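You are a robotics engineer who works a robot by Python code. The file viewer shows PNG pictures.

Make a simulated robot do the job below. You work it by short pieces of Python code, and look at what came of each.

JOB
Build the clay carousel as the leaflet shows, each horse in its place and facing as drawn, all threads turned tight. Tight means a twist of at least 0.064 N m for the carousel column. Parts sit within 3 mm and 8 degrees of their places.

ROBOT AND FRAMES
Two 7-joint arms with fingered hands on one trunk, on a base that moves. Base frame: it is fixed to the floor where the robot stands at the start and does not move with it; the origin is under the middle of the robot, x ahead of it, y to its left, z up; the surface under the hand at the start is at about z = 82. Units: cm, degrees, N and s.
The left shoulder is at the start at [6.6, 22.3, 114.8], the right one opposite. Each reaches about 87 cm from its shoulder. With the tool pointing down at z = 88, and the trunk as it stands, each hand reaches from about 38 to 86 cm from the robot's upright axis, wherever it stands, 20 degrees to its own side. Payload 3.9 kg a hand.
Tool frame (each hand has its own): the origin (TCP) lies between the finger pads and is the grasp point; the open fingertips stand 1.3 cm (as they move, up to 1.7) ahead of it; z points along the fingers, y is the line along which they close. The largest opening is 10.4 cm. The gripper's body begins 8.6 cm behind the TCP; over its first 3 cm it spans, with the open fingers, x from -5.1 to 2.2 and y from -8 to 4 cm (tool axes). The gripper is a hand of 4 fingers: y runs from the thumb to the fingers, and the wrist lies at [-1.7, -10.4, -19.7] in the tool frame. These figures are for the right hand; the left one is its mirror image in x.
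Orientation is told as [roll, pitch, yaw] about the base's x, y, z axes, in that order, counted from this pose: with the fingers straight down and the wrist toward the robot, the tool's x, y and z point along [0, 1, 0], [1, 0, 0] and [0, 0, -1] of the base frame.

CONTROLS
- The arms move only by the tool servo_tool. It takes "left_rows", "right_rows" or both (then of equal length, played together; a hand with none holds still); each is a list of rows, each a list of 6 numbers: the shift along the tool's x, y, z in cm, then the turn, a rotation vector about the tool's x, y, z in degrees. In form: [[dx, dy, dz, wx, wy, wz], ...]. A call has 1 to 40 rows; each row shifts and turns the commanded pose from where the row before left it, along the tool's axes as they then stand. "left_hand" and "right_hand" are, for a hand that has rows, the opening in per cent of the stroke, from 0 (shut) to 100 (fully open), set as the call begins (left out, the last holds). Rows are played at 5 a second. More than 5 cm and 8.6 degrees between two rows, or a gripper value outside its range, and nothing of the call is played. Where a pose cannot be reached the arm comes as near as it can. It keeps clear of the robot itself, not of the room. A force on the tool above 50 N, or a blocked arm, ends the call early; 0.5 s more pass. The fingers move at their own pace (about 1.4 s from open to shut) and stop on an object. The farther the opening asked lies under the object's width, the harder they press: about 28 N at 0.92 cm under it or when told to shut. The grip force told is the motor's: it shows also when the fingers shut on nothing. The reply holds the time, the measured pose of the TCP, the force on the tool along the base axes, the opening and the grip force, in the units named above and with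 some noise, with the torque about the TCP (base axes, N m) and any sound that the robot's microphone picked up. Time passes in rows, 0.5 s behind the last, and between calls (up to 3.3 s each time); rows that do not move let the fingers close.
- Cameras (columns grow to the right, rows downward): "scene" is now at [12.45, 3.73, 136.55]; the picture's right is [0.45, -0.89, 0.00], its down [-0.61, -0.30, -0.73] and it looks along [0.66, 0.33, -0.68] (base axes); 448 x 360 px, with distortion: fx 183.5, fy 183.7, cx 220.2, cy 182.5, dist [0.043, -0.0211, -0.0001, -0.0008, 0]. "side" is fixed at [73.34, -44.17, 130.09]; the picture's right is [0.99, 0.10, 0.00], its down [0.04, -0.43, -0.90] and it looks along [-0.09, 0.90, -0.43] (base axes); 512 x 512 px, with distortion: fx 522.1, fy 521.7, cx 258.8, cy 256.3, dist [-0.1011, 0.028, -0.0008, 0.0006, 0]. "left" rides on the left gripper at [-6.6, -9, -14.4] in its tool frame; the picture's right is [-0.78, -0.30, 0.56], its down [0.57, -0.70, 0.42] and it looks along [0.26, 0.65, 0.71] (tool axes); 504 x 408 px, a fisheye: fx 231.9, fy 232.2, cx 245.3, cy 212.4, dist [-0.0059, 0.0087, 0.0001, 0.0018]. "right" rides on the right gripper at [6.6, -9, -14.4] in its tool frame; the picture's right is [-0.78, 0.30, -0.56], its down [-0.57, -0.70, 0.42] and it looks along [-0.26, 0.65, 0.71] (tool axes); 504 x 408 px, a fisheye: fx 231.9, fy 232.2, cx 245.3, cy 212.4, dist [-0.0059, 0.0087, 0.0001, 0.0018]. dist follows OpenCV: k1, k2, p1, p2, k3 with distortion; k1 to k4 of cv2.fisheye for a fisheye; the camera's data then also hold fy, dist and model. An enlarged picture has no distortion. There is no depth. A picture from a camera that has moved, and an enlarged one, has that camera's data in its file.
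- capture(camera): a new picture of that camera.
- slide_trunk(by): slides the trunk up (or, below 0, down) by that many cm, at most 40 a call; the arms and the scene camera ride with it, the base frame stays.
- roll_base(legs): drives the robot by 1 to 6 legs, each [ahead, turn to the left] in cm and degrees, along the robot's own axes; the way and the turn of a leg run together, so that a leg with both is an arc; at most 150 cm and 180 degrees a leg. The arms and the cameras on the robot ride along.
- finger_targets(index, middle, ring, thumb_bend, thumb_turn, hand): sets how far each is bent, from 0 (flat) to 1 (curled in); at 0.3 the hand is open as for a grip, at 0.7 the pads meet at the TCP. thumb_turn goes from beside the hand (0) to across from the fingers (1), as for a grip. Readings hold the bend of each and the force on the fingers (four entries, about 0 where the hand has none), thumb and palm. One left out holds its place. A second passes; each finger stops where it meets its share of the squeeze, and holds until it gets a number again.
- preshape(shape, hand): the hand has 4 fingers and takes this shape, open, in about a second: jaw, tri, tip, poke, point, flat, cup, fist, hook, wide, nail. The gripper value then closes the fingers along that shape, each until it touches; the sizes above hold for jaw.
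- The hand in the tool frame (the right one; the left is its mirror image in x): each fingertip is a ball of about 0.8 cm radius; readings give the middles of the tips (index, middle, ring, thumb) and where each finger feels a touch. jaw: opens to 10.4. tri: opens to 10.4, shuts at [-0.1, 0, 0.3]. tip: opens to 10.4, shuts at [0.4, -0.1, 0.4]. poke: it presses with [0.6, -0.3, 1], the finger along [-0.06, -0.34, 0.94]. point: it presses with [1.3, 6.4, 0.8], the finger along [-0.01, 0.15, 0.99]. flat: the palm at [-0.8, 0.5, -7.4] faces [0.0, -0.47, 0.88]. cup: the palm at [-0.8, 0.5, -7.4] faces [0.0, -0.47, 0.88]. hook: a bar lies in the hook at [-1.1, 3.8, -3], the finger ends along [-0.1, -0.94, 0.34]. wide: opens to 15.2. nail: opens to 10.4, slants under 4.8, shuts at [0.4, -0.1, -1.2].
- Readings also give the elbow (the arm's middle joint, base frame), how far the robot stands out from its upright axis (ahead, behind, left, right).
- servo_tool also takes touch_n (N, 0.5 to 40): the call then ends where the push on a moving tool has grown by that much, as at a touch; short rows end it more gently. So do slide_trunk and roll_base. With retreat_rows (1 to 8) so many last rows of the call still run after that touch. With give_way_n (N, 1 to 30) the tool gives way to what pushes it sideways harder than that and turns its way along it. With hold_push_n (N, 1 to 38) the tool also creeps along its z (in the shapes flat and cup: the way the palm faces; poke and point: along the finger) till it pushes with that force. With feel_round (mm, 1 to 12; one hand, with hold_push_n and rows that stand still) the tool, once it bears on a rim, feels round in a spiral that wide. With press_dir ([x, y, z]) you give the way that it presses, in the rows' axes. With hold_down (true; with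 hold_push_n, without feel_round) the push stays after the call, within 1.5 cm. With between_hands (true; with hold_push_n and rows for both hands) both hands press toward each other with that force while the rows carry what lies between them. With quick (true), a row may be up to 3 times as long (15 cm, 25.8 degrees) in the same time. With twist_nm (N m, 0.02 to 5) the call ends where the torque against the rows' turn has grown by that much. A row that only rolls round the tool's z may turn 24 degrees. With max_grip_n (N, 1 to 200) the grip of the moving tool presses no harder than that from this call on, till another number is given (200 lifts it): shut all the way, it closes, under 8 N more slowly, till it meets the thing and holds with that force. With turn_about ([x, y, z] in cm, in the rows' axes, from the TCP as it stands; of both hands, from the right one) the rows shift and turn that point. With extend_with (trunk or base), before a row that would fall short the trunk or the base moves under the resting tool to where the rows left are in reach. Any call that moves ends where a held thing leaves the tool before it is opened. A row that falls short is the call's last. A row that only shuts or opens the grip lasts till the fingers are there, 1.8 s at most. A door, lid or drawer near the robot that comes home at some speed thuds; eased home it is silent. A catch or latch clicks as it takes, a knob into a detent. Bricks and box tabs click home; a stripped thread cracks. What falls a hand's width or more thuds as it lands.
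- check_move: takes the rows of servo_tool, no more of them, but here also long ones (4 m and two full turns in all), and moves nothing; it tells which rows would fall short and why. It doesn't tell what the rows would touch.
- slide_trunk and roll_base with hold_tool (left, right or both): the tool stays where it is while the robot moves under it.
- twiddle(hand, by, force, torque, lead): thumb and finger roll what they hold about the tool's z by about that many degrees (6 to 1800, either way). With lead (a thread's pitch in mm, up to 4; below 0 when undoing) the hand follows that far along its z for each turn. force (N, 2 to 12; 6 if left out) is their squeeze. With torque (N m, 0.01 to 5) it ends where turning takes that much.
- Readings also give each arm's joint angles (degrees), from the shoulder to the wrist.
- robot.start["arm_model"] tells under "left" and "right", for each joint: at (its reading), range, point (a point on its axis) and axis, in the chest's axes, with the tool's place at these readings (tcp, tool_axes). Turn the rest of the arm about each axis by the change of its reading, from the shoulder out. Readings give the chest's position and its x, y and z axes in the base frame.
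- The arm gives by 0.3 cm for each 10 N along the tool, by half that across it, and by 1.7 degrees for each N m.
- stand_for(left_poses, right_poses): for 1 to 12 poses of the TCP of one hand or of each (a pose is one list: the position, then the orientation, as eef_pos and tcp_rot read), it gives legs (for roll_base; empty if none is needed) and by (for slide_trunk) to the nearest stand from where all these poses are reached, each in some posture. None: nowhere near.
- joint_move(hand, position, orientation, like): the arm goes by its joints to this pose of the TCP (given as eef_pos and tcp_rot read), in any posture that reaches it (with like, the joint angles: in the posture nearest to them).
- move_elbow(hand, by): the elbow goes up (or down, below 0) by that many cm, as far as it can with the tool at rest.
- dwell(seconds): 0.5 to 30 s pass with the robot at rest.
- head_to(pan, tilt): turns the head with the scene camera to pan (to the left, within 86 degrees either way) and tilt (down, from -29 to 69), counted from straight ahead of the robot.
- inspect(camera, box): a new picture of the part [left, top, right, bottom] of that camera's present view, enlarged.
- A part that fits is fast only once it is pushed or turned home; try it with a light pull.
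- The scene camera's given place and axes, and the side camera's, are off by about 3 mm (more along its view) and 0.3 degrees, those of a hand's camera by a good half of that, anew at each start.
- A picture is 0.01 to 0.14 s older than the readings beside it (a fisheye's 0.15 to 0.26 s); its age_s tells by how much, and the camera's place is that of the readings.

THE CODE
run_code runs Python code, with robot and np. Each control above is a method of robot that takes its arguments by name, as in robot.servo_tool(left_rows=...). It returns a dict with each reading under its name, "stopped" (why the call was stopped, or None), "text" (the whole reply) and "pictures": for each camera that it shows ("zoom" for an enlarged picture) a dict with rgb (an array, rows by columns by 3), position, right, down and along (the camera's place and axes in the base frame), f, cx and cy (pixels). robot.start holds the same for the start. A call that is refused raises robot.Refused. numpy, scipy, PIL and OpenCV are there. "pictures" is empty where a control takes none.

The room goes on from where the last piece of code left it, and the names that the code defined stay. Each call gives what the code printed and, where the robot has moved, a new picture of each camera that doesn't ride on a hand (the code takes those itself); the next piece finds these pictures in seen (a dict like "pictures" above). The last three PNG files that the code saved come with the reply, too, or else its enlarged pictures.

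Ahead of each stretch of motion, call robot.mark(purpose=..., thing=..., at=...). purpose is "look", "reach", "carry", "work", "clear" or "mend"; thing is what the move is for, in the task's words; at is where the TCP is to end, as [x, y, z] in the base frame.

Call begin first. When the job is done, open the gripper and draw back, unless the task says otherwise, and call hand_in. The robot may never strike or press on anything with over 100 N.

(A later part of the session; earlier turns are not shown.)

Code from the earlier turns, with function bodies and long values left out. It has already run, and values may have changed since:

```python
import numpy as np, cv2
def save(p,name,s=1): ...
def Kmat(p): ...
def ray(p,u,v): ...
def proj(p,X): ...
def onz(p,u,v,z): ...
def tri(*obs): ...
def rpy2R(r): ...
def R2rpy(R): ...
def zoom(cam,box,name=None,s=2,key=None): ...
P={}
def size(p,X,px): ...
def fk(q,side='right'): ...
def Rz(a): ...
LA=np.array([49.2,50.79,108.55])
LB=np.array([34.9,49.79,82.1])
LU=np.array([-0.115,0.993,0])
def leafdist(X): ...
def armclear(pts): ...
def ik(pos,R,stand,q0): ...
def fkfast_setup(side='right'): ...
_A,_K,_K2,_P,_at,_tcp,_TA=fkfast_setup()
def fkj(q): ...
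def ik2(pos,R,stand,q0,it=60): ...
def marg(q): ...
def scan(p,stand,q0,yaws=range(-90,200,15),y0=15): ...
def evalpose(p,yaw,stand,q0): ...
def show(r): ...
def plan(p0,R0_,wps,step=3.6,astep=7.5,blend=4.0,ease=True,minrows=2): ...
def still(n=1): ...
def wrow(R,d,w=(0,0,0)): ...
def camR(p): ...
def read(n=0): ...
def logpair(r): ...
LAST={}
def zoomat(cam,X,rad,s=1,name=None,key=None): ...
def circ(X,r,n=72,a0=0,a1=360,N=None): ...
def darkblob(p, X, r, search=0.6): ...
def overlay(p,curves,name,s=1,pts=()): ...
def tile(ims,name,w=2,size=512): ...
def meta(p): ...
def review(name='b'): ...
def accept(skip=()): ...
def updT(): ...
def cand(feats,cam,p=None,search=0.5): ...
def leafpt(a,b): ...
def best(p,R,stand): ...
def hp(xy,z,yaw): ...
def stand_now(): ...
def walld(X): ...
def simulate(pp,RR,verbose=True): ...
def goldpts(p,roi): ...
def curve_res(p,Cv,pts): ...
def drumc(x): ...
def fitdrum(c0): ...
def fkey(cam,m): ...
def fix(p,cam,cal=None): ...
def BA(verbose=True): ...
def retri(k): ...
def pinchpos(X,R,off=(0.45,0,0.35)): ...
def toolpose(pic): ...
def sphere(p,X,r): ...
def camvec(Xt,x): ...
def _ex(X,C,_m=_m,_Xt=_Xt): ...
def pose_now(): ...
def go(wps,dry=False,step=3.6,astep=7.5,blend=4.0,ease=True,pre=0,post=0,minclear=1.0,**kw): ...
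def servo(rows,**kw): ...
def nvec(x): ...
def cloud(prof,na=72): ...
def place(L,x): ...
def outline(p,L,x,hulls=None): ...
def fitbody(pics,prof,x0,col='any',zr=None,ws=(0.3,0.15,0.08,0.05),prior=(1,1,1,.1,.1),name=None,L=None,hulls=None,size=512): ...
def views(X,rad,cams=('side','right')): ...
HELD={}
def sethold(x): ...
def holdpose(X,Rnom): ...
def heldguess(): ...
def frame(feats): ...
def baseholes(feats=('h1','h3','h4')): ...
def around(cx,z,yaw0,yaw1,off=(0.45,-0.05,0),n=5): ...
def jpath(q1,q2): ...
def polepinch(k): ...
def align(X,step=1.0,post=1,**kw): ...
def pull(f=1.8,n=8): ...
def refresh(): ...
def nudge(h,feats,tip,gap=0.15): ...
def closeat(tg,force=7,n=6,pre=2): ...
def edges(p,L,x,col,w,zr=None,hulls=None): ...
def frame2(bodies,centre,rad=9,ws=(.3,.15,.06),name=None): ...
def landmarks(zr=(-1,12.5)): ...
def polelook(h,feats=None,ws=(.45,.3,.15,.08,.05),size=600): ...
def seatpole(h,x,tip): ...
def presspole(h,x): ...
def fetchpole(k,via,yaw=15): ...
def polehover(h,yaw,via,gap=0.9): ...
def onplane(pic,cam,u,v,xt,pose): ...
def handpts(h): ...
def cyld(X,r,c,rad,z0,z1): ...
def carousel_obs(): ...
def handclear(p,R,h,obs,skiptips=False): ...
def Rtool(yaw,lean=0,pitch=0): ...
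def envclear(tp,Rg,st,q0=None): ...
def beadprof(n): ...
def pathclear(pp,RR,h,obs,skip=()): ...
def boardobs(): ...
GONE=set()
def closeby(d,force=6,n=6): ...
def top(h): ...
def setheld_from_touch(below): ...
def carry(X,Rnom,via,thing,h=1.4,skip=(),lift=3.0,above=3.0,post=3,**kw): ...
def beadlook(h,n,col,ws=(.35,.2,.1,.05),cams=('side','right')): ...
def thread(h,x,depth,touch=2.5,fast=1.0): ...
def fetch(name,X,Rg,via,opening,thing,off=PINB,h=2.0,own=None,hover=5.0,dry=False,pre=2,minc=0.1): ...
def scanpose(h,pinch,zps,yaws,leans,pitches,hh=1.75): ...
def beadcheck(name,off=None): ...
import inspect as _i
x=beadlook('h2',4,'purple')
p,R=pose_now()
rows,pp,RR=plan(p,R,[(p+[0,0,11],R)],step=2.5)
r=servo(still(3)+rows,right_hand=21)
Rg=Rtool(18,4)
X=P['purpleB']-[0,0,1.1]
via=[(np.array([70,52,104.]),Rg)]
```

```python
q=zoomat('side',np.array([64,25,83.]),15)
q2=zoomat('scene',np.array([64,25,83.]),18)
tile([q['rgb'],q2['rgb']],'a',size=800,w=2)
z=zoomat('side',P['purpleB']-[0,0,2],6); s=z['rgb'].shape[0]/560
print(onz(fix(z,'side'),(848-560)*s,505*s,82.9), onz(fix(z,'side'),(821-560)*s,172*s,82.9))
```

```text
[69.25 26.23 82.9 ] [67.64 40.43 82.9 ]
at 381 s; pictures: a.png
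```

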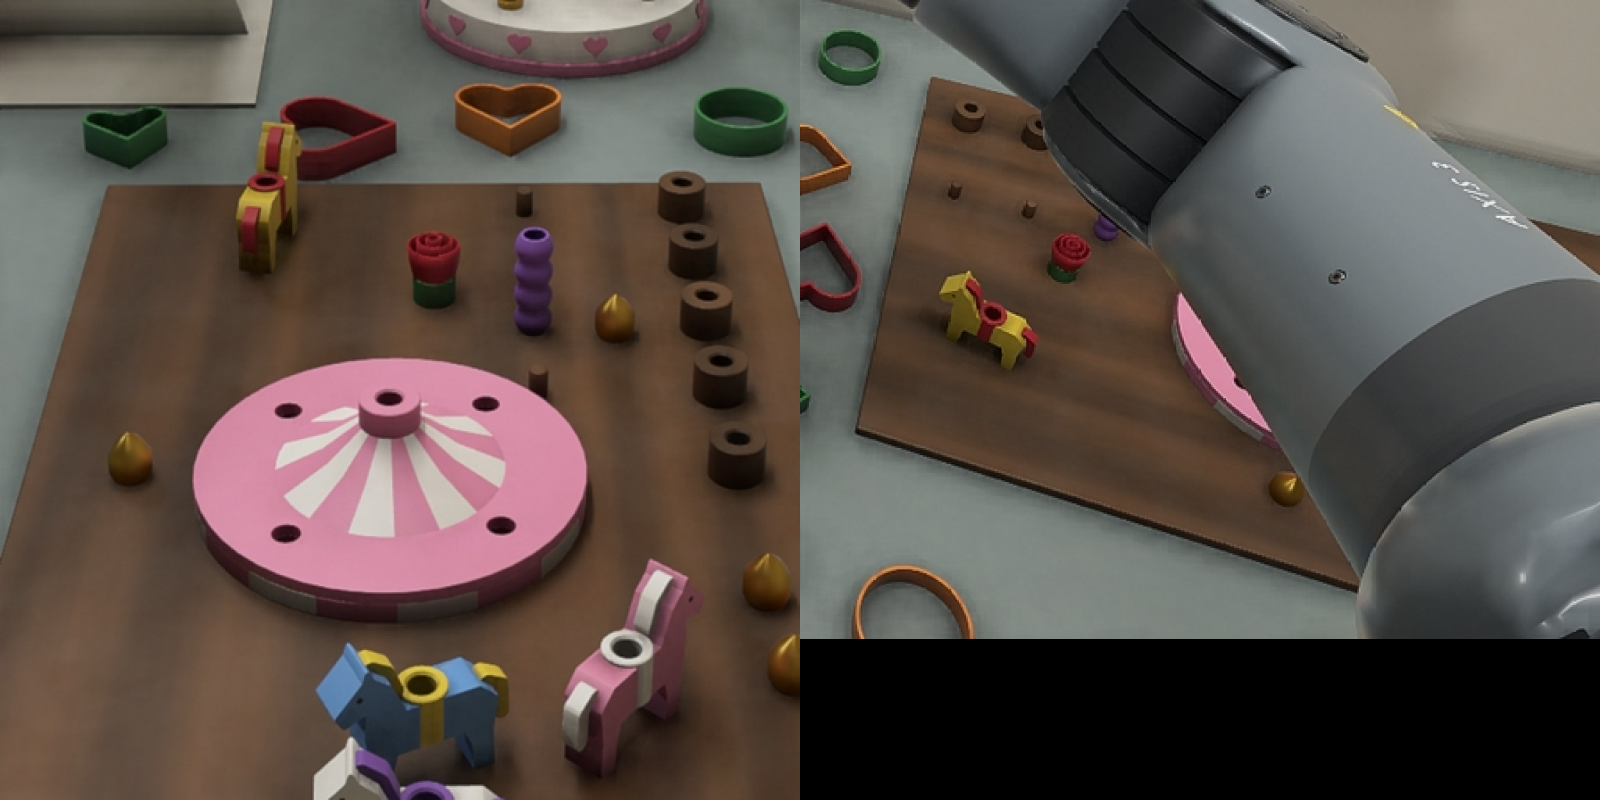

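```python
r,tg=fetch('purpleB',X,Rg,via,28,'purple bead',pre=0)
d=beadcheck('purpleB')
```

```text
hand clearance 0.85 (finA)
   sim: leaflet arm 6.3 cam 9.9 wall 6.4 margin 27 [-19.  58.   2. 112.  32. -55.  48.] elb [ 34.   1. 108.]
stop: None | t 384.9 | pos [68.6  30.18 86.65] rot [ 4.1  0.2 18. ] | F [-0.2  0.3 -0.1] M [-0.02  0.02 -0.01] | w 2.68 gf 0.1
   q [-19.6  57.5   3.  112.3  32.7 -55.8  46.8] elb [ 33.61   0.15 107.74] chest z 122.81 ff [0.0, 0.0, 0.1, 0.0, 0.1, 0.0]
   >> right joints allow a turn about the tool's z of: [130.0, -200.0]
   >> stops so far: 1
   now [68.63 30.18 86.71] [ 4.03  0.19 17.97]
seen [ 0.03 -0.01  0.  ] 0.45 0.02
to go [0.34 0.27 0.23]
at 385 s; pictures: scene, side, a.png
```

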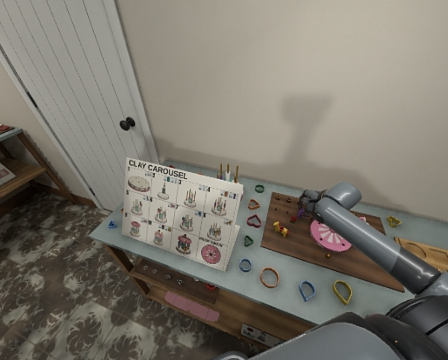

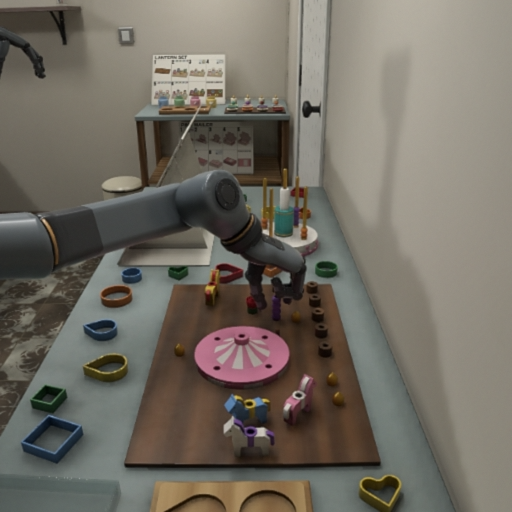

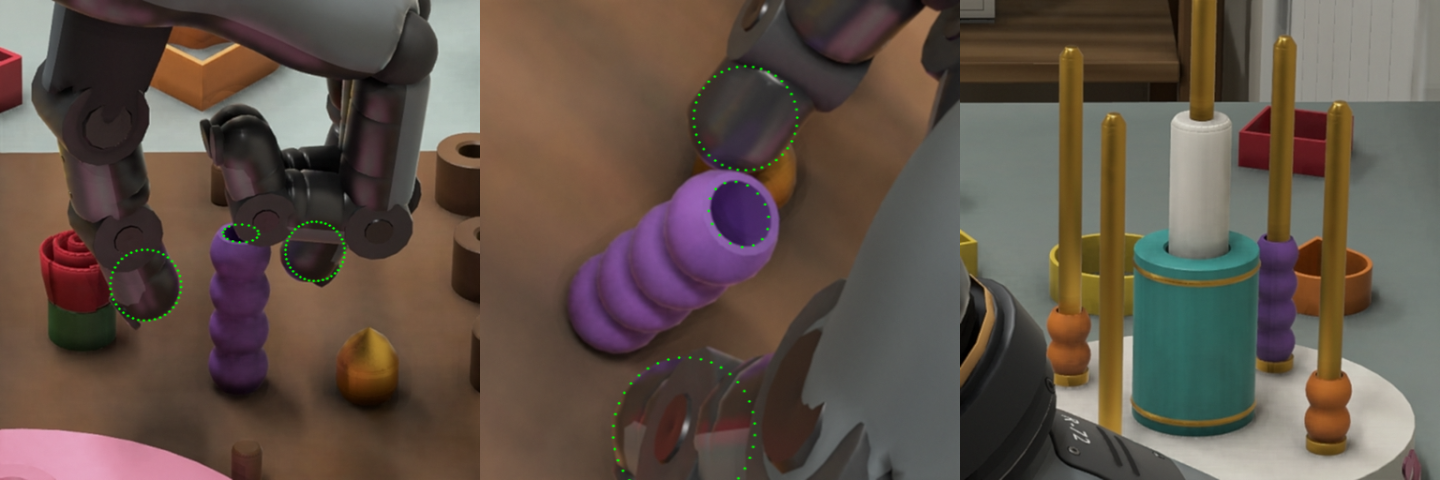

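```python
r=closeby(d*[.9,.9,0]+[0,0,-.3])
setheld_from_touch(3.3); HELD['name']='purple bead'; print(HELD)
g=heldguess(); print(g)
x=fitbody(views(g[:3]+[0,0,1.6],4.2,('side','right')),beadprof(4),np.r_[P['purpleB'][:2],82.9,0,0],'purple',ws=(.35,.2,.1,.05),prior=(1,1,1,.15,.15),name='a',size=560); sethold(x)
OB=carousel_obs()
scanpose('h4',[.4,-.1,.3],[91.5,91,90.5],[5,10,14,18,22,26,30],[2,4,6],[-4,-2,0,2],hh=1.9)
```

```text
stop: None | t 385.5 | pos [69.01 30.58 86.37] rot [ 4.1  0.2 18. ] | F [-0.2 -0.1 -0.4] M [-0.02 -0.02 -0.02] | w 2.68 gf 0.0
   q [-18.2  57.3   2.  111.   32.6 -55.6  46.7] elb [ 34.59   1.28 107.59] chest z 122.81 ff [0.0, 0.0, 0.0, 0.0, 0.1, 0.1]
   >> right joints allow a turn about the tool's z of: [90.0, -200.0]
   >> stops so far: 1
   now [69.07 30.56 86.3 ] [ 4.05  0.21 18.04]
stop: None | t 387.8 | pos [68.99 30.53 86.4 ] rot [ 4.1  0.2 18. ] | F [ 0.1  0.2 -0.3] M [ 0.    0.03 -0.02] | w 0.89 gf 5.8
   q [-18.2  57.3   2.  111.1  32.6 -55.6  46.7] elb [ 34.59   1.28 107.59] chest z 122.81 ff [6.1, 0.1, 0.1, 0.0, 6.2, 0.0]
   >> right joints allow a turn about the tool's z of: [90.0, -200.0]
   >> stops so far: 1
   now [69.04 30.51 86.33] [ 4.05  0.2  18.02]
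   tips [[0.75, 1.2, 0.42], [-1.11, -0.29, -5.58], [-2.98, -0.59, -6.47], [0.0, -1.32, 0.26]] [[0.59, 0.75, 0.32], None, None, [0.2, -0.73, 0.29]]
{'t': array([0.16, 0.02, 3.6 ]), 'n': array([ 0.07, -0.  , -1.  ]), 'name': 'purple bead'}
[68.92 30.91 82.75  0.    0.  ]
   fit [68.73 30.87 82.99] tilt [2.75 1.2 ] [] sd [0.01 0.01 0.01] [0.29 0.29] n [179, 196] grow [0.   0.01] med 0.006
   held at [ 0.19 -0.17  3.36] axis [0.076, 0.049, -0.996]
91.5 [(1.32, 5.0, 6.0, -4.0, 0.63), (1.29, 5.0, 6.0, -2.0, 0.63), (1.25, 5.0, 6.0, 0.0, 0.63), (1.22, 5.0, 6.0, 2.0, 0.63), (1.19, 10.0, 6.0, -4.0, 0.63)]
91 [(1.15, 5.0, 6.0, -4.0, 0.63), (1.13, 5.0, 6.0, -2.0, 0.63), (1.11, 5.0, 6.0, 0.0, 0.63), (1.09, 5.0, 6.0, 2.0, 0.63), (1.0, 10.0, 6.0, -4.0, 0.63)]
90.5 [(1.07, 5.0, 6.0, -4.0, 0.63), (1.06, 5.0, 6.0, -2.0, 0.63), (1.03, 5.0, 6.0, 0.0, 0.63), (1.01, 5.0, 6.0, 2.0, 0.63), (1.02, 5.0, 4.0, 0.0, 0.54)]
at 388 s; pictures: scene, side, a.png
```

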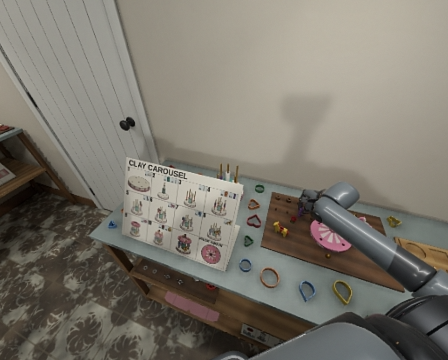

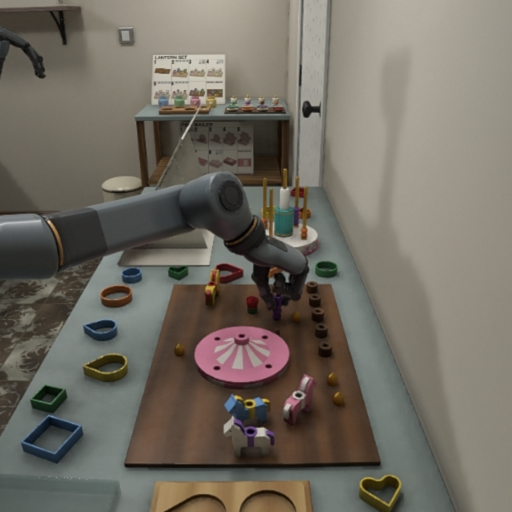

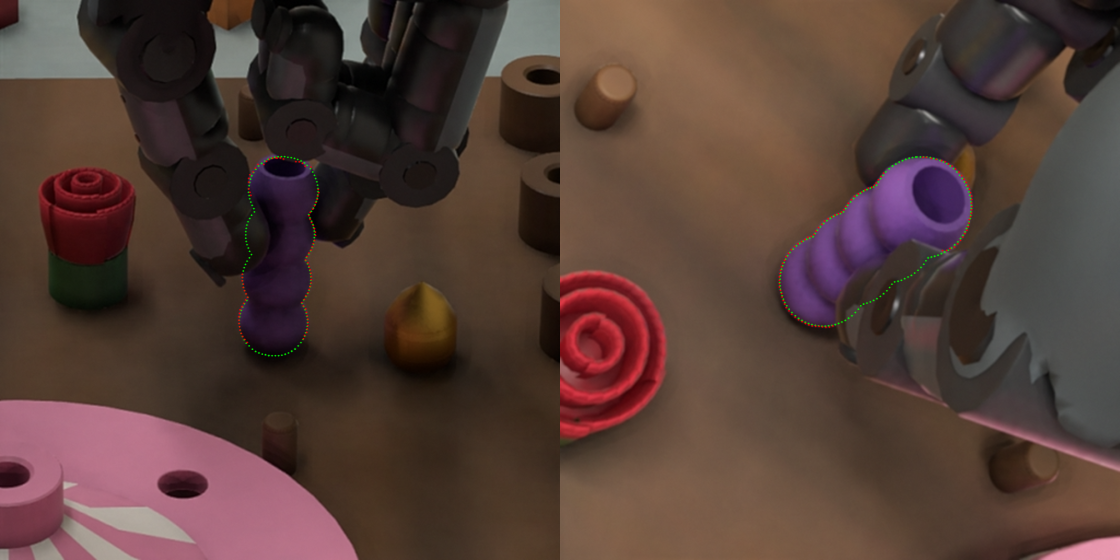

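```python
GONE.add('purpleB') if isinstance(GONE,set) else GONE.append('purpleB')
Rn=Rtool(18,4)
carry(top('h4')+[0,0,.7],Rn,[(np.array([67.5,45,102.]),Rn)],'purple bead',above=2.0)
x=beadlook('h4',4,'purple')
```

```text
hand clearance 2.33 (finA)
   sim: leaflet arm 6.4 cam 6.9 wall 12.9 margin 24 [ 36.  52. -33. 105.  28. -84.  69.] elb [ 47.  20. 110.]
stop: None | t 392.0 | pos [ 65.84  58.81 100.41] rot [ 4.5 -2.6 18.1] | F [-0.3 -0.1 -0.1] M [-0.01  0.05  0.02] | w 0.89 gf 6.1
   q [ 35.3  50.7 -32.1 104.7  27.6 -84.2  68.3] elb [ 46.81  20.09 109.52] chest z 122.92 ff [6.1, 0.1, 0.0, 0.1, 6.1, 0.0]
   >> right joints allow a turn about the tool's z of: [50.0, -150.0]
   >> stops so far: 1
   now [ 65.79  58.85 100.52] [ 4.4  -2.62 18.09]
   tips [[0.75, 1.2, 0.42], [-1.14, -0.31, -5.71], [-2.96, -0.51, -6.47], [0.0, -1.32, 0.26]] [[0.57, 0.72, 0.42], None, None, [0.23, -0.68, 0.25]]
   frame2 [-0.03  0.1   0.05  0.14  0.08  0.02] n [179, 226, 165, 197, 226, 101] med 0.012
   fit [65.6  59.32 97.17] tilt [-0.1  -0.58] [] sd [0.01 0.02 0.01] [0.36 0.34] n [267, 182] grow [0.01 0.01] med 0.009
   held at [ 0.25 -0.17  3.38] axis [0.067, 0.043, -0.997]
foot-poletop [0.08 0.   0.53]
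at 392 s; pictures: scene, side, a.png
```

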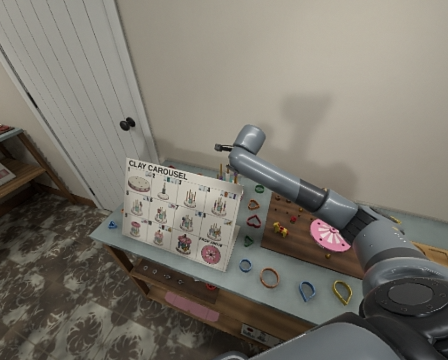

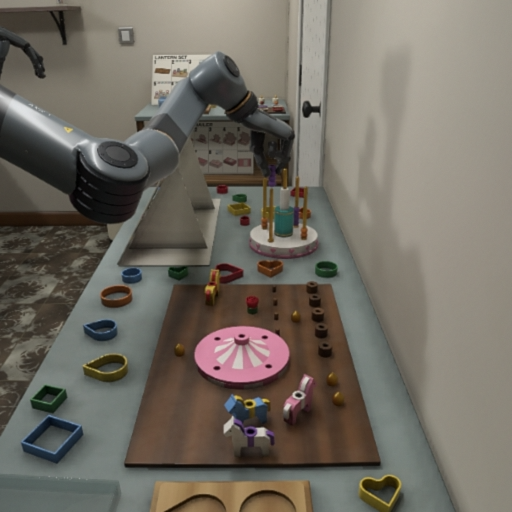

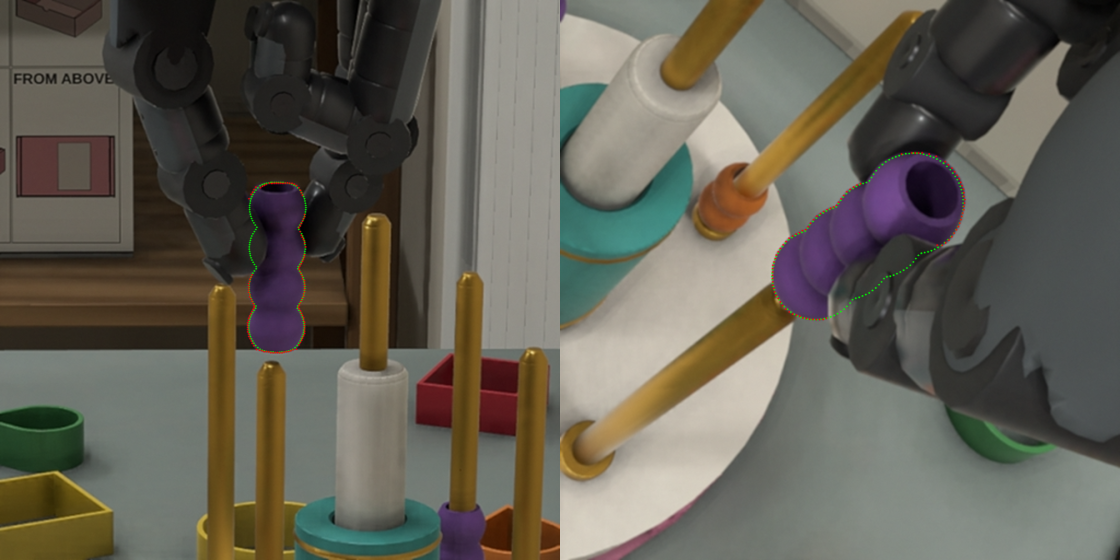

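```python
p,R=pose_now(); d=top('h4')-x[:3]
for dep in (8.0,8.4,8.8):
    pe=p+[d[0],d[1],d[2]-dep]; print(dep,pe,{k:round(v,2) for k,v in handclear(pe,R,2.0,carousel_obs()).items()})
r=thread('h4',x,8.3)
tile([v['rgb'] for v in views(P['h4']+[0,0,6],7,('side','right'))],'a',size=560,w=2)
```

```text
8.0 [65.69 58.84 92.  ] {'h1': np.float64(6.07), 'h2': np.float64(6.52), 'h3': np.float64(2.37), 'h4': np.float64(0.63), 'col': np.float64(1.35), 'pin': np.float64(1.95), 'drum': np.float64(1.13)}
8.4 [65.69 58.84 91.6 ] {'h1': np.float64(6.07), 'h2': np.float64(6.52), 'h3': np.float64(2.37), 'h4': np.float64(0.63), 'col': np.float64(1.34), 'pin': np.float64(1.95), 'drum': np.float64(0.93)}
8.8 [65.69 58.84 91.2 ] {'h1': np.float64(6.07), 'h2': np.float64(6.52), 'h3': np.float64(2.37), 'h4': np.float64(0.63), 'col': np.float64(1.33), 'pin': np.float64(1.95), 'drum': np.float64(0.8)}
   hand clearance 0.63 (h4)
stop: stopped in row 12 (right hand): the force on the tool changed by as much as was asked; the commanded pose now lies on the row's line, as far along as the tool got | t 396.0 | pos [65.6  58.93 94.63] rot [ 4.5 -2.2 18.1] | F [-0.3  0.3  1.7] M [ 0.01  0.17 -0.02] | w 0.9 gf 5.8
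   q [ 31.1  48.2 -35.  101.1  22.6 -78.   69.8] elb [ 45.6   19.66 107.46] chest z 122.94 ff [6.1, 0.0, 0.0, 0.0, 6.0, 0.0]
   >> right joints allow a turn about the tool's z of: [60.0, -150.0]
   >> the right wrist leant on something, up to 9 N
   >> stops so far: 1
   >> stopped in row 12 (right hand): the force on the tool changed by as much as was asked; the commanded pose now lies on the row's line, as far along as the tool got
   now [65.59 58.92 94.61] [ 4.52 -2.26 18.04]
   tips [[0.75, 1.2, 0.42], [-1.14, -0.31, -5.71], [-2.98, -0.43, -6.44], [0.0, -1.32, 0.26]] [[0.59, 0.67, 0.46], None, None, [0.2, -0.73, 0.31]]
at 396 s; pictures: scene, side, a.png
```

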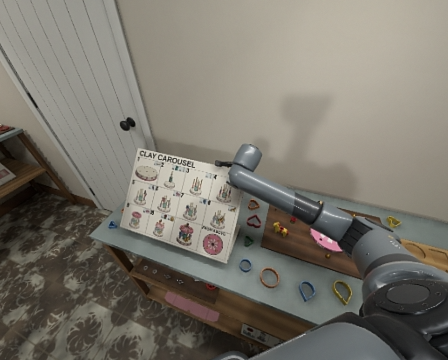

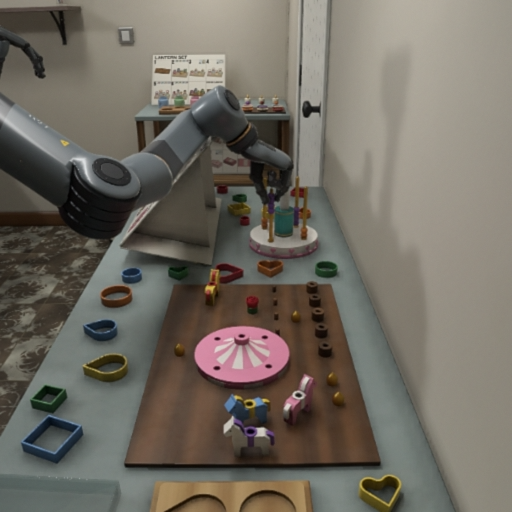

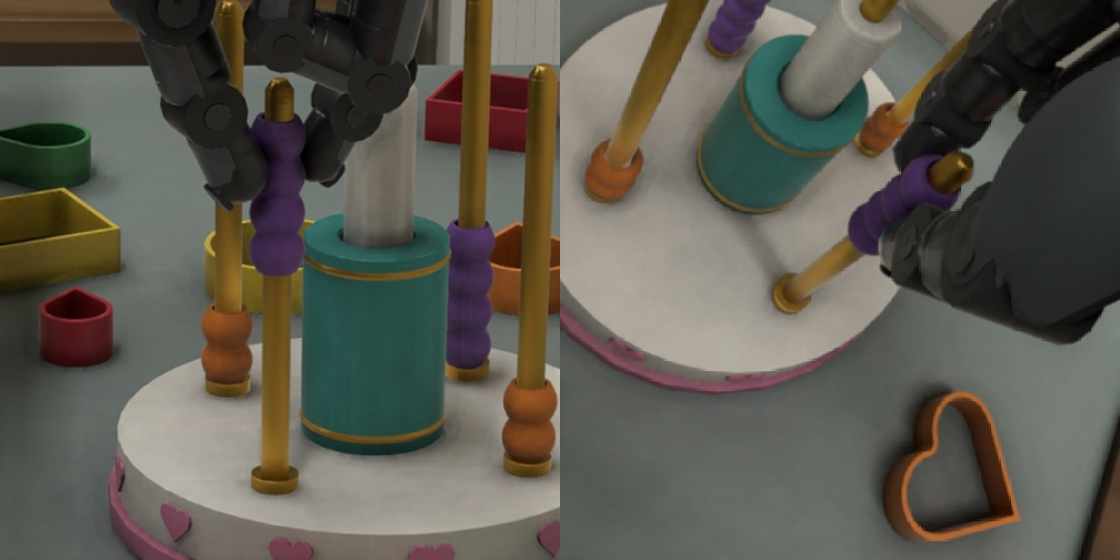

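```python
a=zoomat('side',np.array([48,52,97.]),22); b=zoomat('scene',np.array([46,60,100.]),22)
c=robot.capture(camera='right')['pictures']['right']
tile([a['rgb'],b['rgb'],c['rgb']],'a',size=800,w=2)
print(LAST['r']['text'])
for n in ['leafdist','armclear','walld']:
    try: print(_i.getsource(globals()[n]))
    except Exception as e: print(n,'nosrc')
```

```text
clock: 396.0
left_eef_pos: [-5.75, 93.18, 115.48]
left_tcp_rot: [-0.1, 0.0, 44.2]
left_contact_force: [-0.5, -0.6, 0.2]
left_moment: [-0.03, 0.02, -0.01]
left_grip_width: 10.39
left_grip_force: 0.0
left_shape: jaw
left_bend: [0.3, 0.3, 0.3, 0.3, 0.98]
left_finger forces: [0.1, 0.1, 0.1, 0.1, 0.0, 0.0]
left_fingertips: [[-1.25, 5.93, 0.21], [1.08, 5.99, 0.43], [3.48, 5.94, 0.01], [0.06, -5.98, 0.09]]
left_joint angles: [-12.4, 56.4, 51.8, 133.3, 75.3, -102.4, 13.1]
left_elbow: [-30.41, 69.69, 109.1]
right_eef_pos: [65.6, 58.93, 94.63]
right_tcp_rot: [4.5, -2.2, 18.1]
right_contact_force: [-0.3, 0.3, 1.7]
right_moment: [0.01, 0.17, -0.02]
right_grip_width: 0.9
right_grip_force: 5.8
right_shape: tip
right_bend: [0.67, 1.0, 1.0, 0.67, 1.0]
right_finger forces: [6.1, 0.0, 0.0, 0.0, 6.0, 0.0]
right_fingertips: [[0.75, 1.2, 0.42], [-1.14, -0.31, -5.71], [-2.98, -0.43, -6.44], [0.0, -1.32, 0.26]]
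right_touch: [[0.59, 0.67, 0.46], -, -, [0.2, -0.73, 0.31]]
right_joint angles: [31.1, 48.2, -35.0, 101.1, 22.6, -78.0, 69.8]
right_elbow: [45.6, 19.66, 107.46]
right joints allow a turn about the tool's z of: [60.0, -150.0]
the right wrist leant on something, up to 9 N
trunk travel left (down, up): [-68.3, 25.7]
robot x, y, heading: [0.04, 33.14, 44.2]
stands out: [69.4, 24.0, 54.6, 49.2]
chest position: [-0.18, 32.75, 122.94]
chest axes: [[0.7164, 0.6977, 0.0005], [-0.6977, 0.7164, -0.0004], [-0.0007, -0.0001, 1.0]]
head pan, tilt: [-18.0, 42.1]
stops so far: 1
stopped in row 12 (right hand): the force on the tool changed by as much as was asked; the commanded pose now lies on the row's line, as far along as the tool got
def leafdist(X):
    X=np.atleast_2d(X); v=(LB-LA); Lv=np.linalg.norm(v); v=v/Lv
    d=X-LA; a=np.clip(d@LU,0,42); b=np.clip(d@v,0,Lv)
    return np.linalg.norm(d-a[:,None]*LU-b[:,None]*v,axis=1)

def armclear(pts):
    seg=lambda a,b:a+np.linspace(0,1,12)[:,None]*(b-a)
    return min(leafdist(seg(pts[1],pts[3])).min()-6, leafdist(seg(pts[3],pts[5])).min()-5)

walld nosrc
at 396 s; pictures: a.png
```

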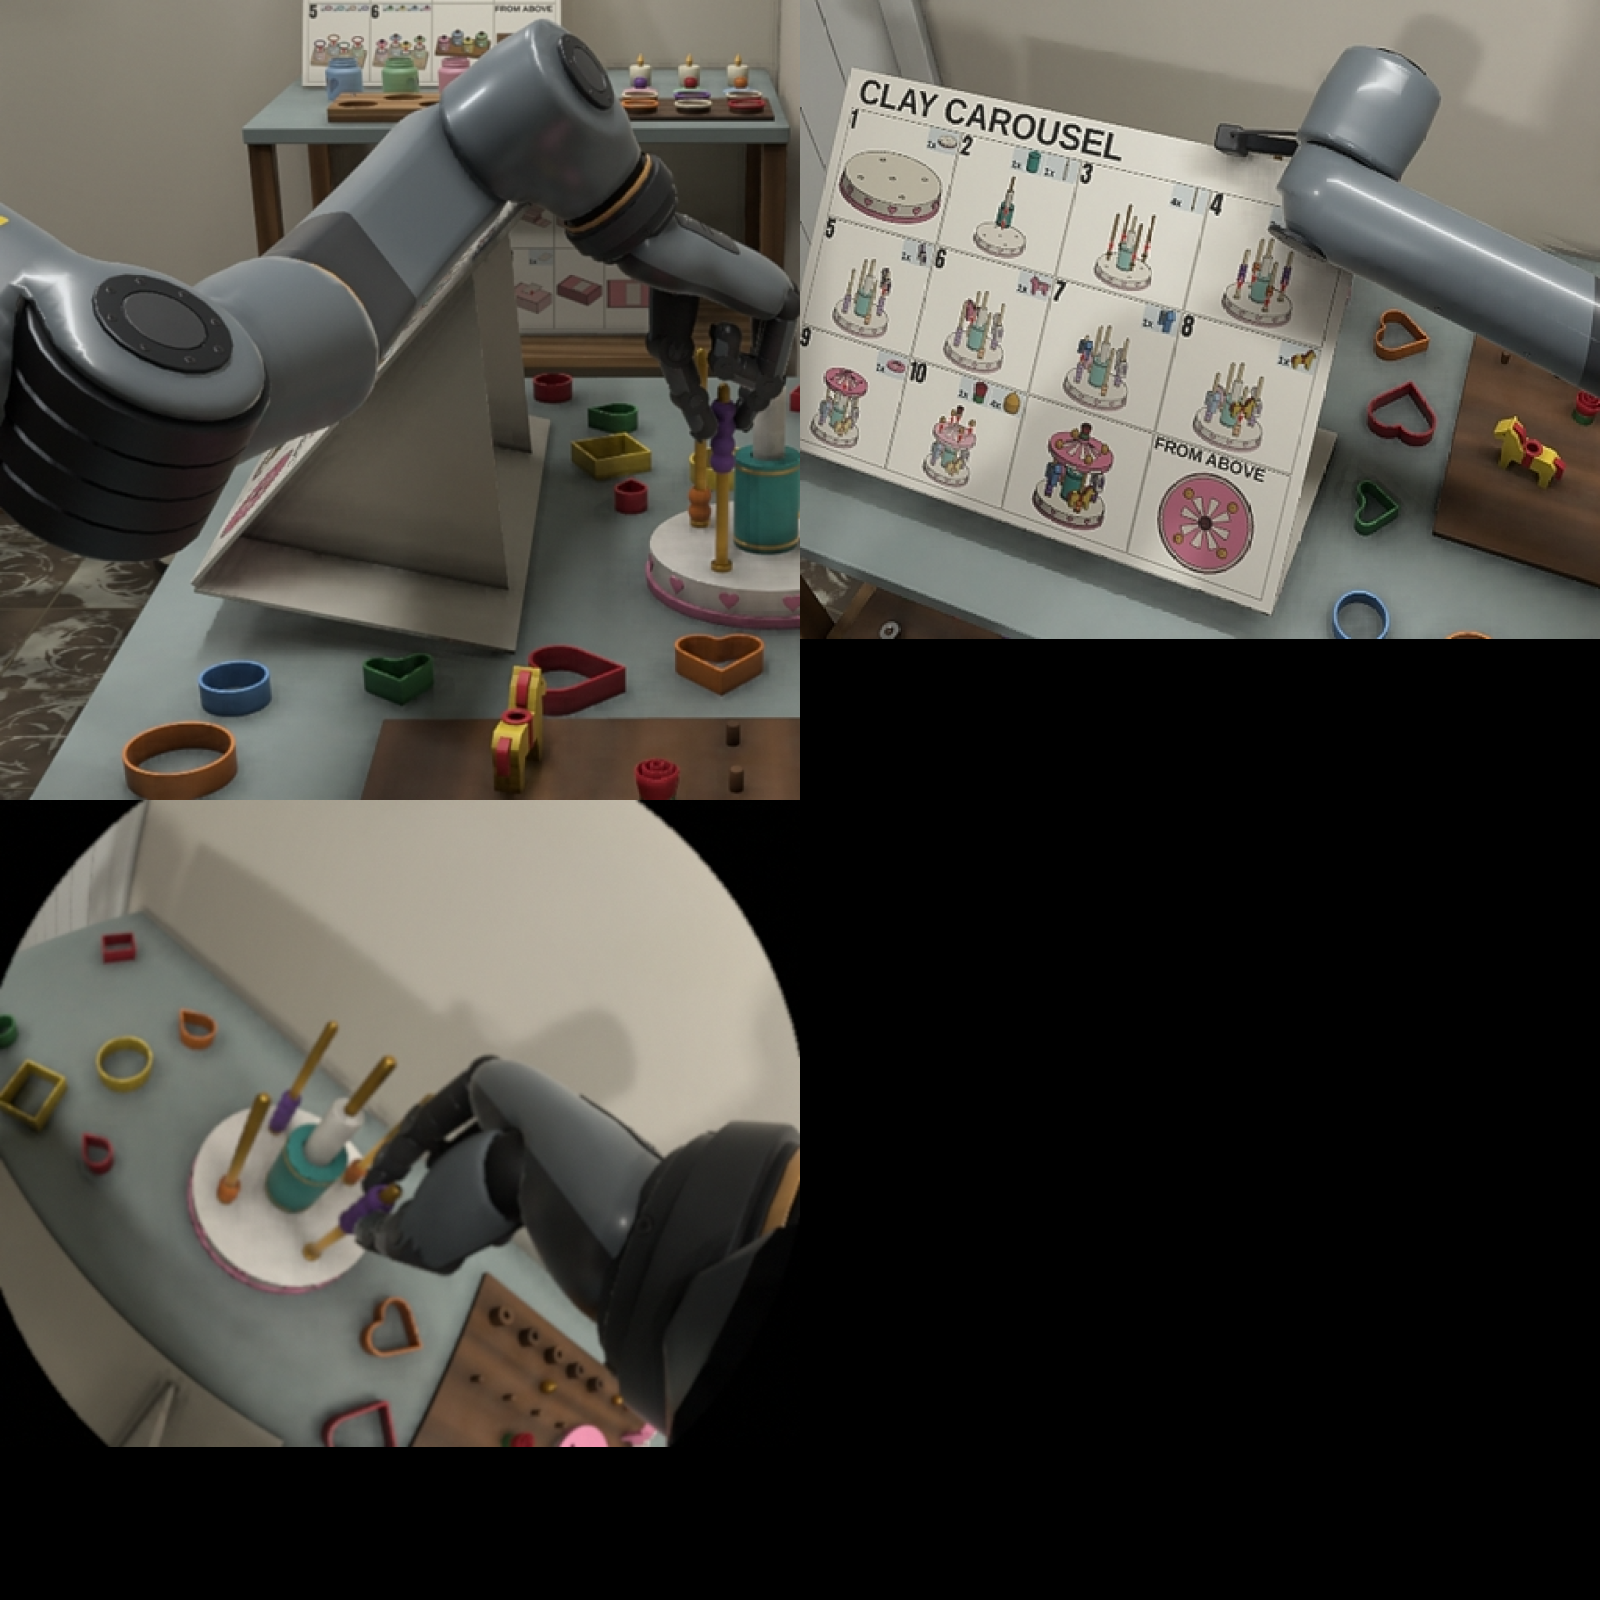

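```python
SAVE1=dict(a=a,b=b,r=LAST['r'])
am=robot.start['arm_model']['right']
print({k:v for k,v in am.items() if k!='joints'} if isinstance(am,dict) else '')
print(am)
print(LA,LB,LU)
q=np.array(LAST['r']['right_joint angles']); p_,R_,pts,J=fkj(q); st=stand_now(); print(st)
c=np.array([st[0],st[1],114.73+st[3]]); print(pts@Rz(st[2]).T+c)
```

```text
{'at': [95.05, 40.43, -67.41, 82.23, -112.62, 82.25, -117.78], 'range': [[-66.0, 170.0], [-23.0, 147.0], [-147.0, 147.0], [2.0, 144.0], [-164.0, 164.0], [-115.0, 115.0], [-172.0, 172.0]], 'point': [[6.98, -15.37, 0.01], [9.03, -21.66, 2.14], [16.97, -24.72, 3.82], [36.48, -29.09, 8.18], [43.95, -20.95, 10.56], [50.02, 2.24, 11.23], [53.33, 2.24, 6.84]], 'axis': [[0.0, -0.9554, 0.2954], [0.0882, -0.2942, -0.9517], [0.9153, -0.353, 0.194], [-0.2324, -0.0695, 0.9701], [0.4497, 0.8767, 0.1705], [-0.7067, 0.466, -0.5324], [0.6019, 0.0003, -0.7986]], 'slides': [False, False, False, False, False, False, False], 'tcp': [60.47, 3.93, -8.42], 'tool_axes': [[-0.0002, 1.0, 0.0003], [1.0, 0.0002, 0.0001], [0.0001, 0.0003, -1.0]]}
{'at': [95.05, 40.43, -67.41, 82.23, -112.62, 82.25, -117.78], 'range': [[-66.0, 170.0], [-23.0, 147.0], [-147.0, 147.0], [2.0, 144.0], [-164.0, 164.0], [-115.0, 115.0], [-172.0, 172.0]], 'point': [[6.98, -15.37, 0.01], [9.03, -21.66, 2.14], [16.97, -24.72, 3.82], [36.48, -29.09, 8.18], [43.95, -20.95, 10.56], [50.02, 2.24, 11.23], [53.33, 2.24, 6.84]], 'axis': [[0.0, -0.9554, 0.2954], [0.0882, -0.2942, -0.9517], [0.9153, -0.353, 0.194], [-0.2324, -0.0695, 0.9701], [0.4497, 0.8767, 0.1705], [-0.7067, 0.466, -0.5324], [0.6019, 0.0003, -0.7986]], 'slides': [False, False, False, False, False, False, False], 'tcp': [60.47, 3.93, -8.42], 'tool_axes': [[-0.0002, 1.0, 0.0003], [1.0, 0.0002, 0.0001], [0.0001, 0.0003,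 -1.0]]}
[ 49.2   50.79 108.55] [34.9  49.79 82.1 ] [-0.12  0.99  0.  ]
(-0.18, 32.75, np.float64(44.24236713907927), 8.209999999999994)
[[ 15.54  26.61 122.95]
 [ 21.09  22.43 123.23]
 [ 28.13  20.71 118.46]
 [ 45.31  19.56 107.4 ]
 [ 48.79  30.31 107.15]
 [ 55.83  52.34 113.48]
 [ 59.03  53.74 109.24]]
at 396 s; pictures: none, as the robot has not moved
```

```python
def fkfull(q,st):
    th=np.radians(np.array(q)-_at); Rr=np.eye(3); t=np.zeros(3); pts=np.zeros((7,3)); ax=np.zeros((7,3))
    for i in range(7):
        pts[i]=Rr@_P[i]+t; ax[i]=Rr@_A[i]
        Ri=np.eye(3)+np.sin(th[i])*_K[i]+(1-np.cos(th[i]))*_K2[i]
        t=t+Rr@(_P[i]-Ri@_P[i]); Rr=Rr@Ri
    c=np.array([st[0],st[1],114.73+st[3]]); Rc=Rz(st[2])
    return pts@Rc.T+c,ax@Rc.T
pts,ax=fkfull(q,st); print(ax)
W=pts[5]
A=zoomat('side',W,14); B=zoomat('scene',W,14)
cur=[W+np.linspace(-10,10,21)[:,None]*ax[5],W+np.linspace(-25,0,26)[:,None]*ax[4],W+np.linspace(-8,12,21)[:,None]*ax[6]]
tile([overlay(fix(v,cn),cur,None) for v,cn in ((A,'side'),(B,'scene'))],'a',size=800,w=2)
print(A['rgb'].shape,B['rgb'].shape)
```

```text
[[ 0.67 -0.68  0.3 ]
 [-0.51 -0.71 -0.49]
 [ 0.81 -0.2  -0.55]
 [ 0.53 -0.15  0.84]
 [ 0.09  0.99  0.12]
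 [ 0.81 -0.14  0.57]
 [ 0.58  0.25 -0.77]]
(512, 512, 3) (358, 448, 3)
at 396 s; pictures: a.png
```

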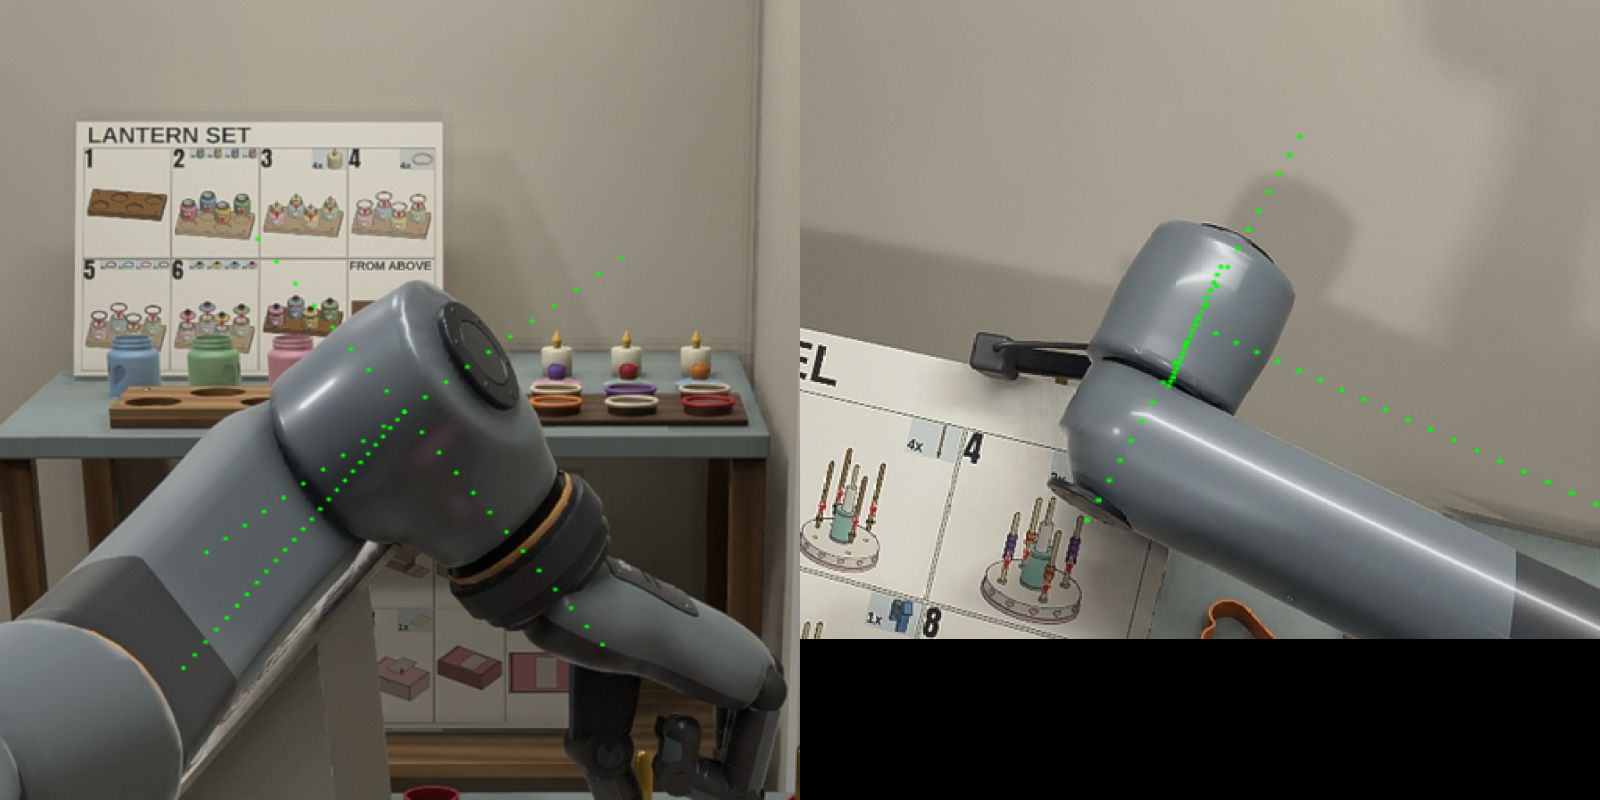

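```python
p,R=pose_now()
robot.mark(purpose='mend',thing='leaflet stand',at=list(map(float,p+[0,0,4.3])))
r=servo([wrow(R,[0,0,4.3/16])]*16+still(2))
a=zoomat('side',np.array([48,52,97.]),22); b=zoomat('scene',np.array([46,60,100.]),22)
cur=[LA+np.linspace(0,42,22)[:,None]*LU,LA+np.linspace(0,1,15)[:,None]*(LB-LA)]
tile([overlay(fix(v,cn),cur,None) for v,cn in ((a,'side'),(b,'scene'))],'a',size=800,w=2)
print(r['text'][-500:])
```

```text
stop: None | t 399.6 | pos [65.74 59.   98.95] rot [ 4.4 -2.6 18.1] | F [ 0.  -1.2  0. ] M [-0.02 -0.01  0.  ] | w 0.78 gf 5.4
   q [ 33.6  49.3 -32.3 104.   25.5 -83.   68.2] elb [ 46.18  20.02 108.58] chest z 123.0 ff [6.0, 0.0, 0.1, 0.1, 6.1, 0.1]
   >> right joints allow a turn about the tool's z of: [50.0, -150.0]
   >> stops so far: 1
   now [65.72 58.93 98.98] [ 4.37 -2.59 18.06]
, 0.67, 0.36], -, -, [0.1, -0.71, 0.43]]
right_joint angles: [33.6, 49.3, -32.3, 104.0, 25.5, -83.0, 68.2]
right_elbow: [46.18, 20.02, 108.58]
right joints allow a turn about the tool's z of: [50.0, -150.0]
trunk travel left (down, up): [-68.3, 25.7]
robot x, y, heading: [0.04, 33.14, 44.2]
stands out: [69.4, 24.0, 54.5, 49.5]
chest position: [-0.01, 32.69, 123.0]
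chest axes: [[0.7164, 0.6977, -0.0001], [-0.6977, 0.7164, -0.0001], [0.0, 0.0001, 1.0]]
head pan, tilt: [-18.0, 42.1]
stops so far: 1
at 400 s; pictures: scene, side, a.png
```

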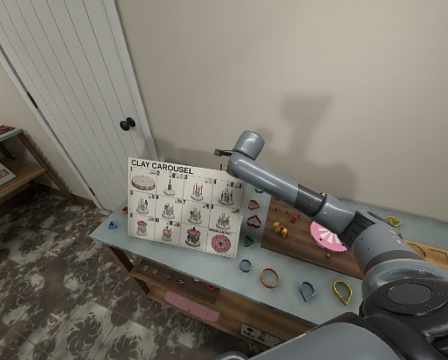

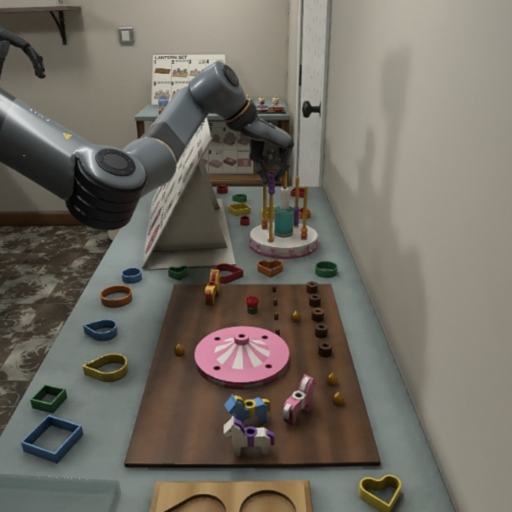

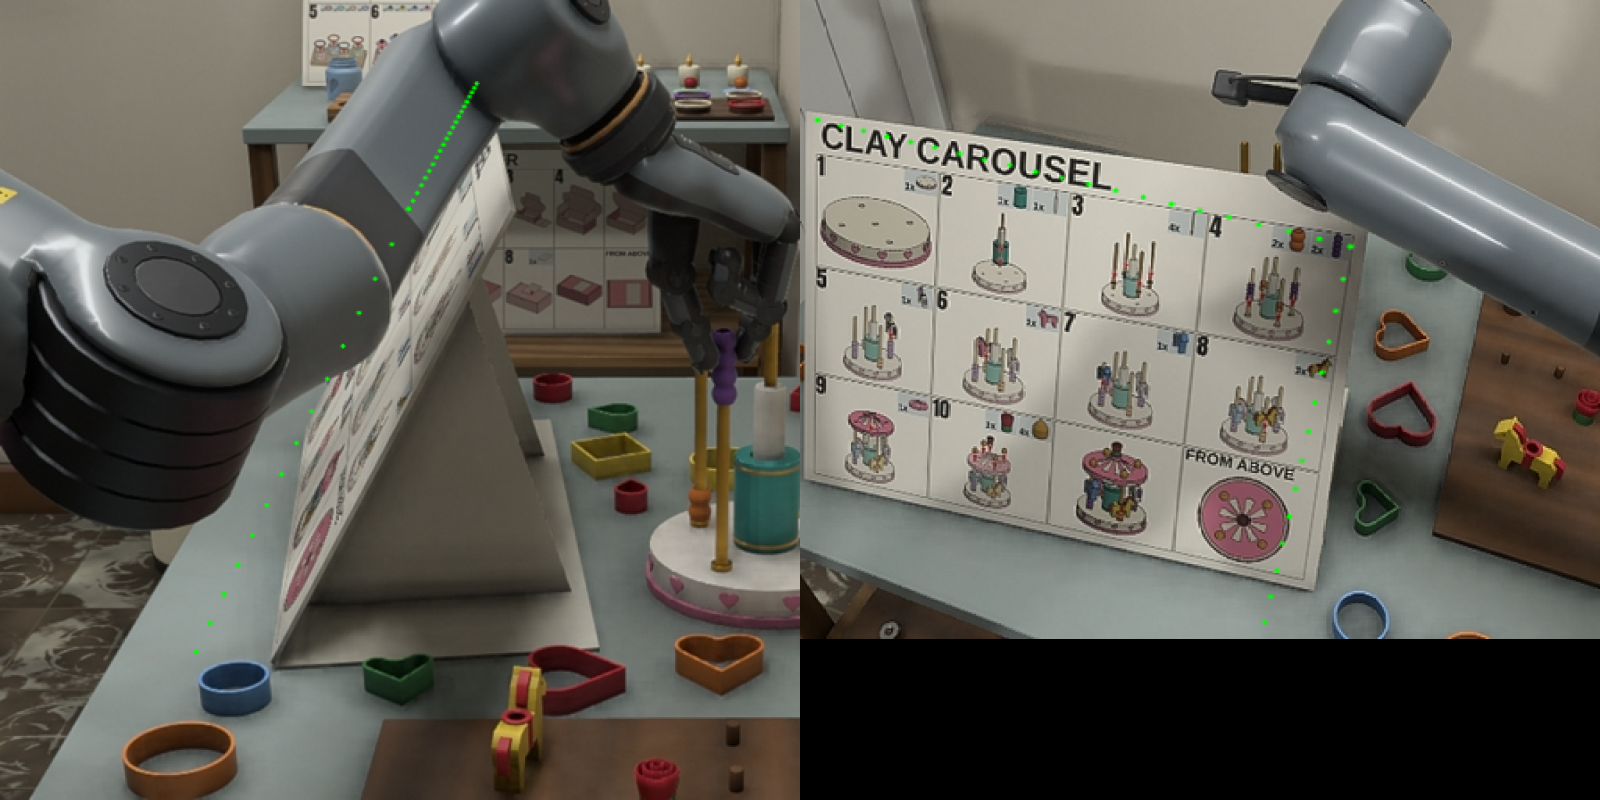

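```python
a=zoomat('side',np.array([50,50,83.]),12); b=zoomat('side',np.array([53,52,108.]),9); c=zoomat('scene',np.array([52,52,108.]),9); d_=zoomat('scene',np.array([40,70,95.]),28)
tile([a['rgb'],b['rgb'],c['rgb'],d_['rgb']],'a',size=800,w=2)
print([v['rgb'].shape for v in (a,b,c,d_)])
print(r['text'])
```

```text
[(512, 512, 3), (512, 512, 3), (358, 448, 3), (358, 448, 3)]
clock: 399.6
left_eef_pos: [-5.74, 93.19, 115.54]
left_tcp_rot: [-0.1, 0.0, 44.1]
left_contact_force: [-0.6, 0.3, 0.4]
left_mean force: [-0.29, -0.21, -0.23]
left_moment: [0.02, -0.02, 0.01]
left_grip_width: 10.39
left_grip_force: 0.0
left_shape: jaw
left_bend: [0.3, 0.3, 0.3, 0.3, 0.98]
left_finger forces: [0.0, 0.0, 0.0, 0.1, 0.0, 0.0]
left_fingertips: [[-1.25, 5.93, 0.21], [1.08, 5.99, 0.43], [3.48, 5.94, 0.01], [0.06, -5.98, 0.09]]
left_joint angles: [-12.4, 56.4, 51.8, 133.3, 75.3, -102.4, 13.1]
left_elbow: [-30.41, 69.69, 109.1]
right_eef_pos: [65.74, 59.0, 98.95]
right_tcp_rot: [4.4, -2.6, 18.1]
right_contact_force: [0.0, -1.2, 0.0]
right_mean force: [-0.11, 0.13, -0.12]
right_moment: [-0.02, -0.01, 0.0]
right_grip_width: 0.78
right_grip_force: 5.4
right_shape: tip
right_bend: [0.67, 1.0, 1.0, 0.68, 1.0]
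right_finger forces: [6.0, 0.0, 0.1, 0.1, 6.1, 0.1]
right_fingertips: [[0.75, 1.2, 0.42], [-1.14, -0.31, -5.71], [-2.98, -0.43, -6.44], [-0.11, -1.17, 0.24]]
right_touch: [[0.58, 0.67, 0.36], -, -, [0.1, -0.71, 0.43]]
right_joint angles: [33.6, 49.3, -32.3, 104.0, 25.5, -83.0, 68.2]
right_elbow: [46.18, 20.02, 108.58]
right joints allow a turn about the tool's z of: [50.0, -150.0]
trunk travel left (down, up): [-68.3, 25.7]
robot x, y, heading: [0.04, 33.14, 44.2]
stands out: [69.4, 24.0, 54.5, 49.5]
chest position: [-0.01, 32.69, 123.0]
chest axes: [[0.7164, 0.6977, -0.0001], [-0.6977, 0.7164, -0.0001], [0.0, 0.0001, 1.0]]
head pan, tilt: [-18.0, 42.1]
stops so far: 1
at 400 s; pictures: a.png
```

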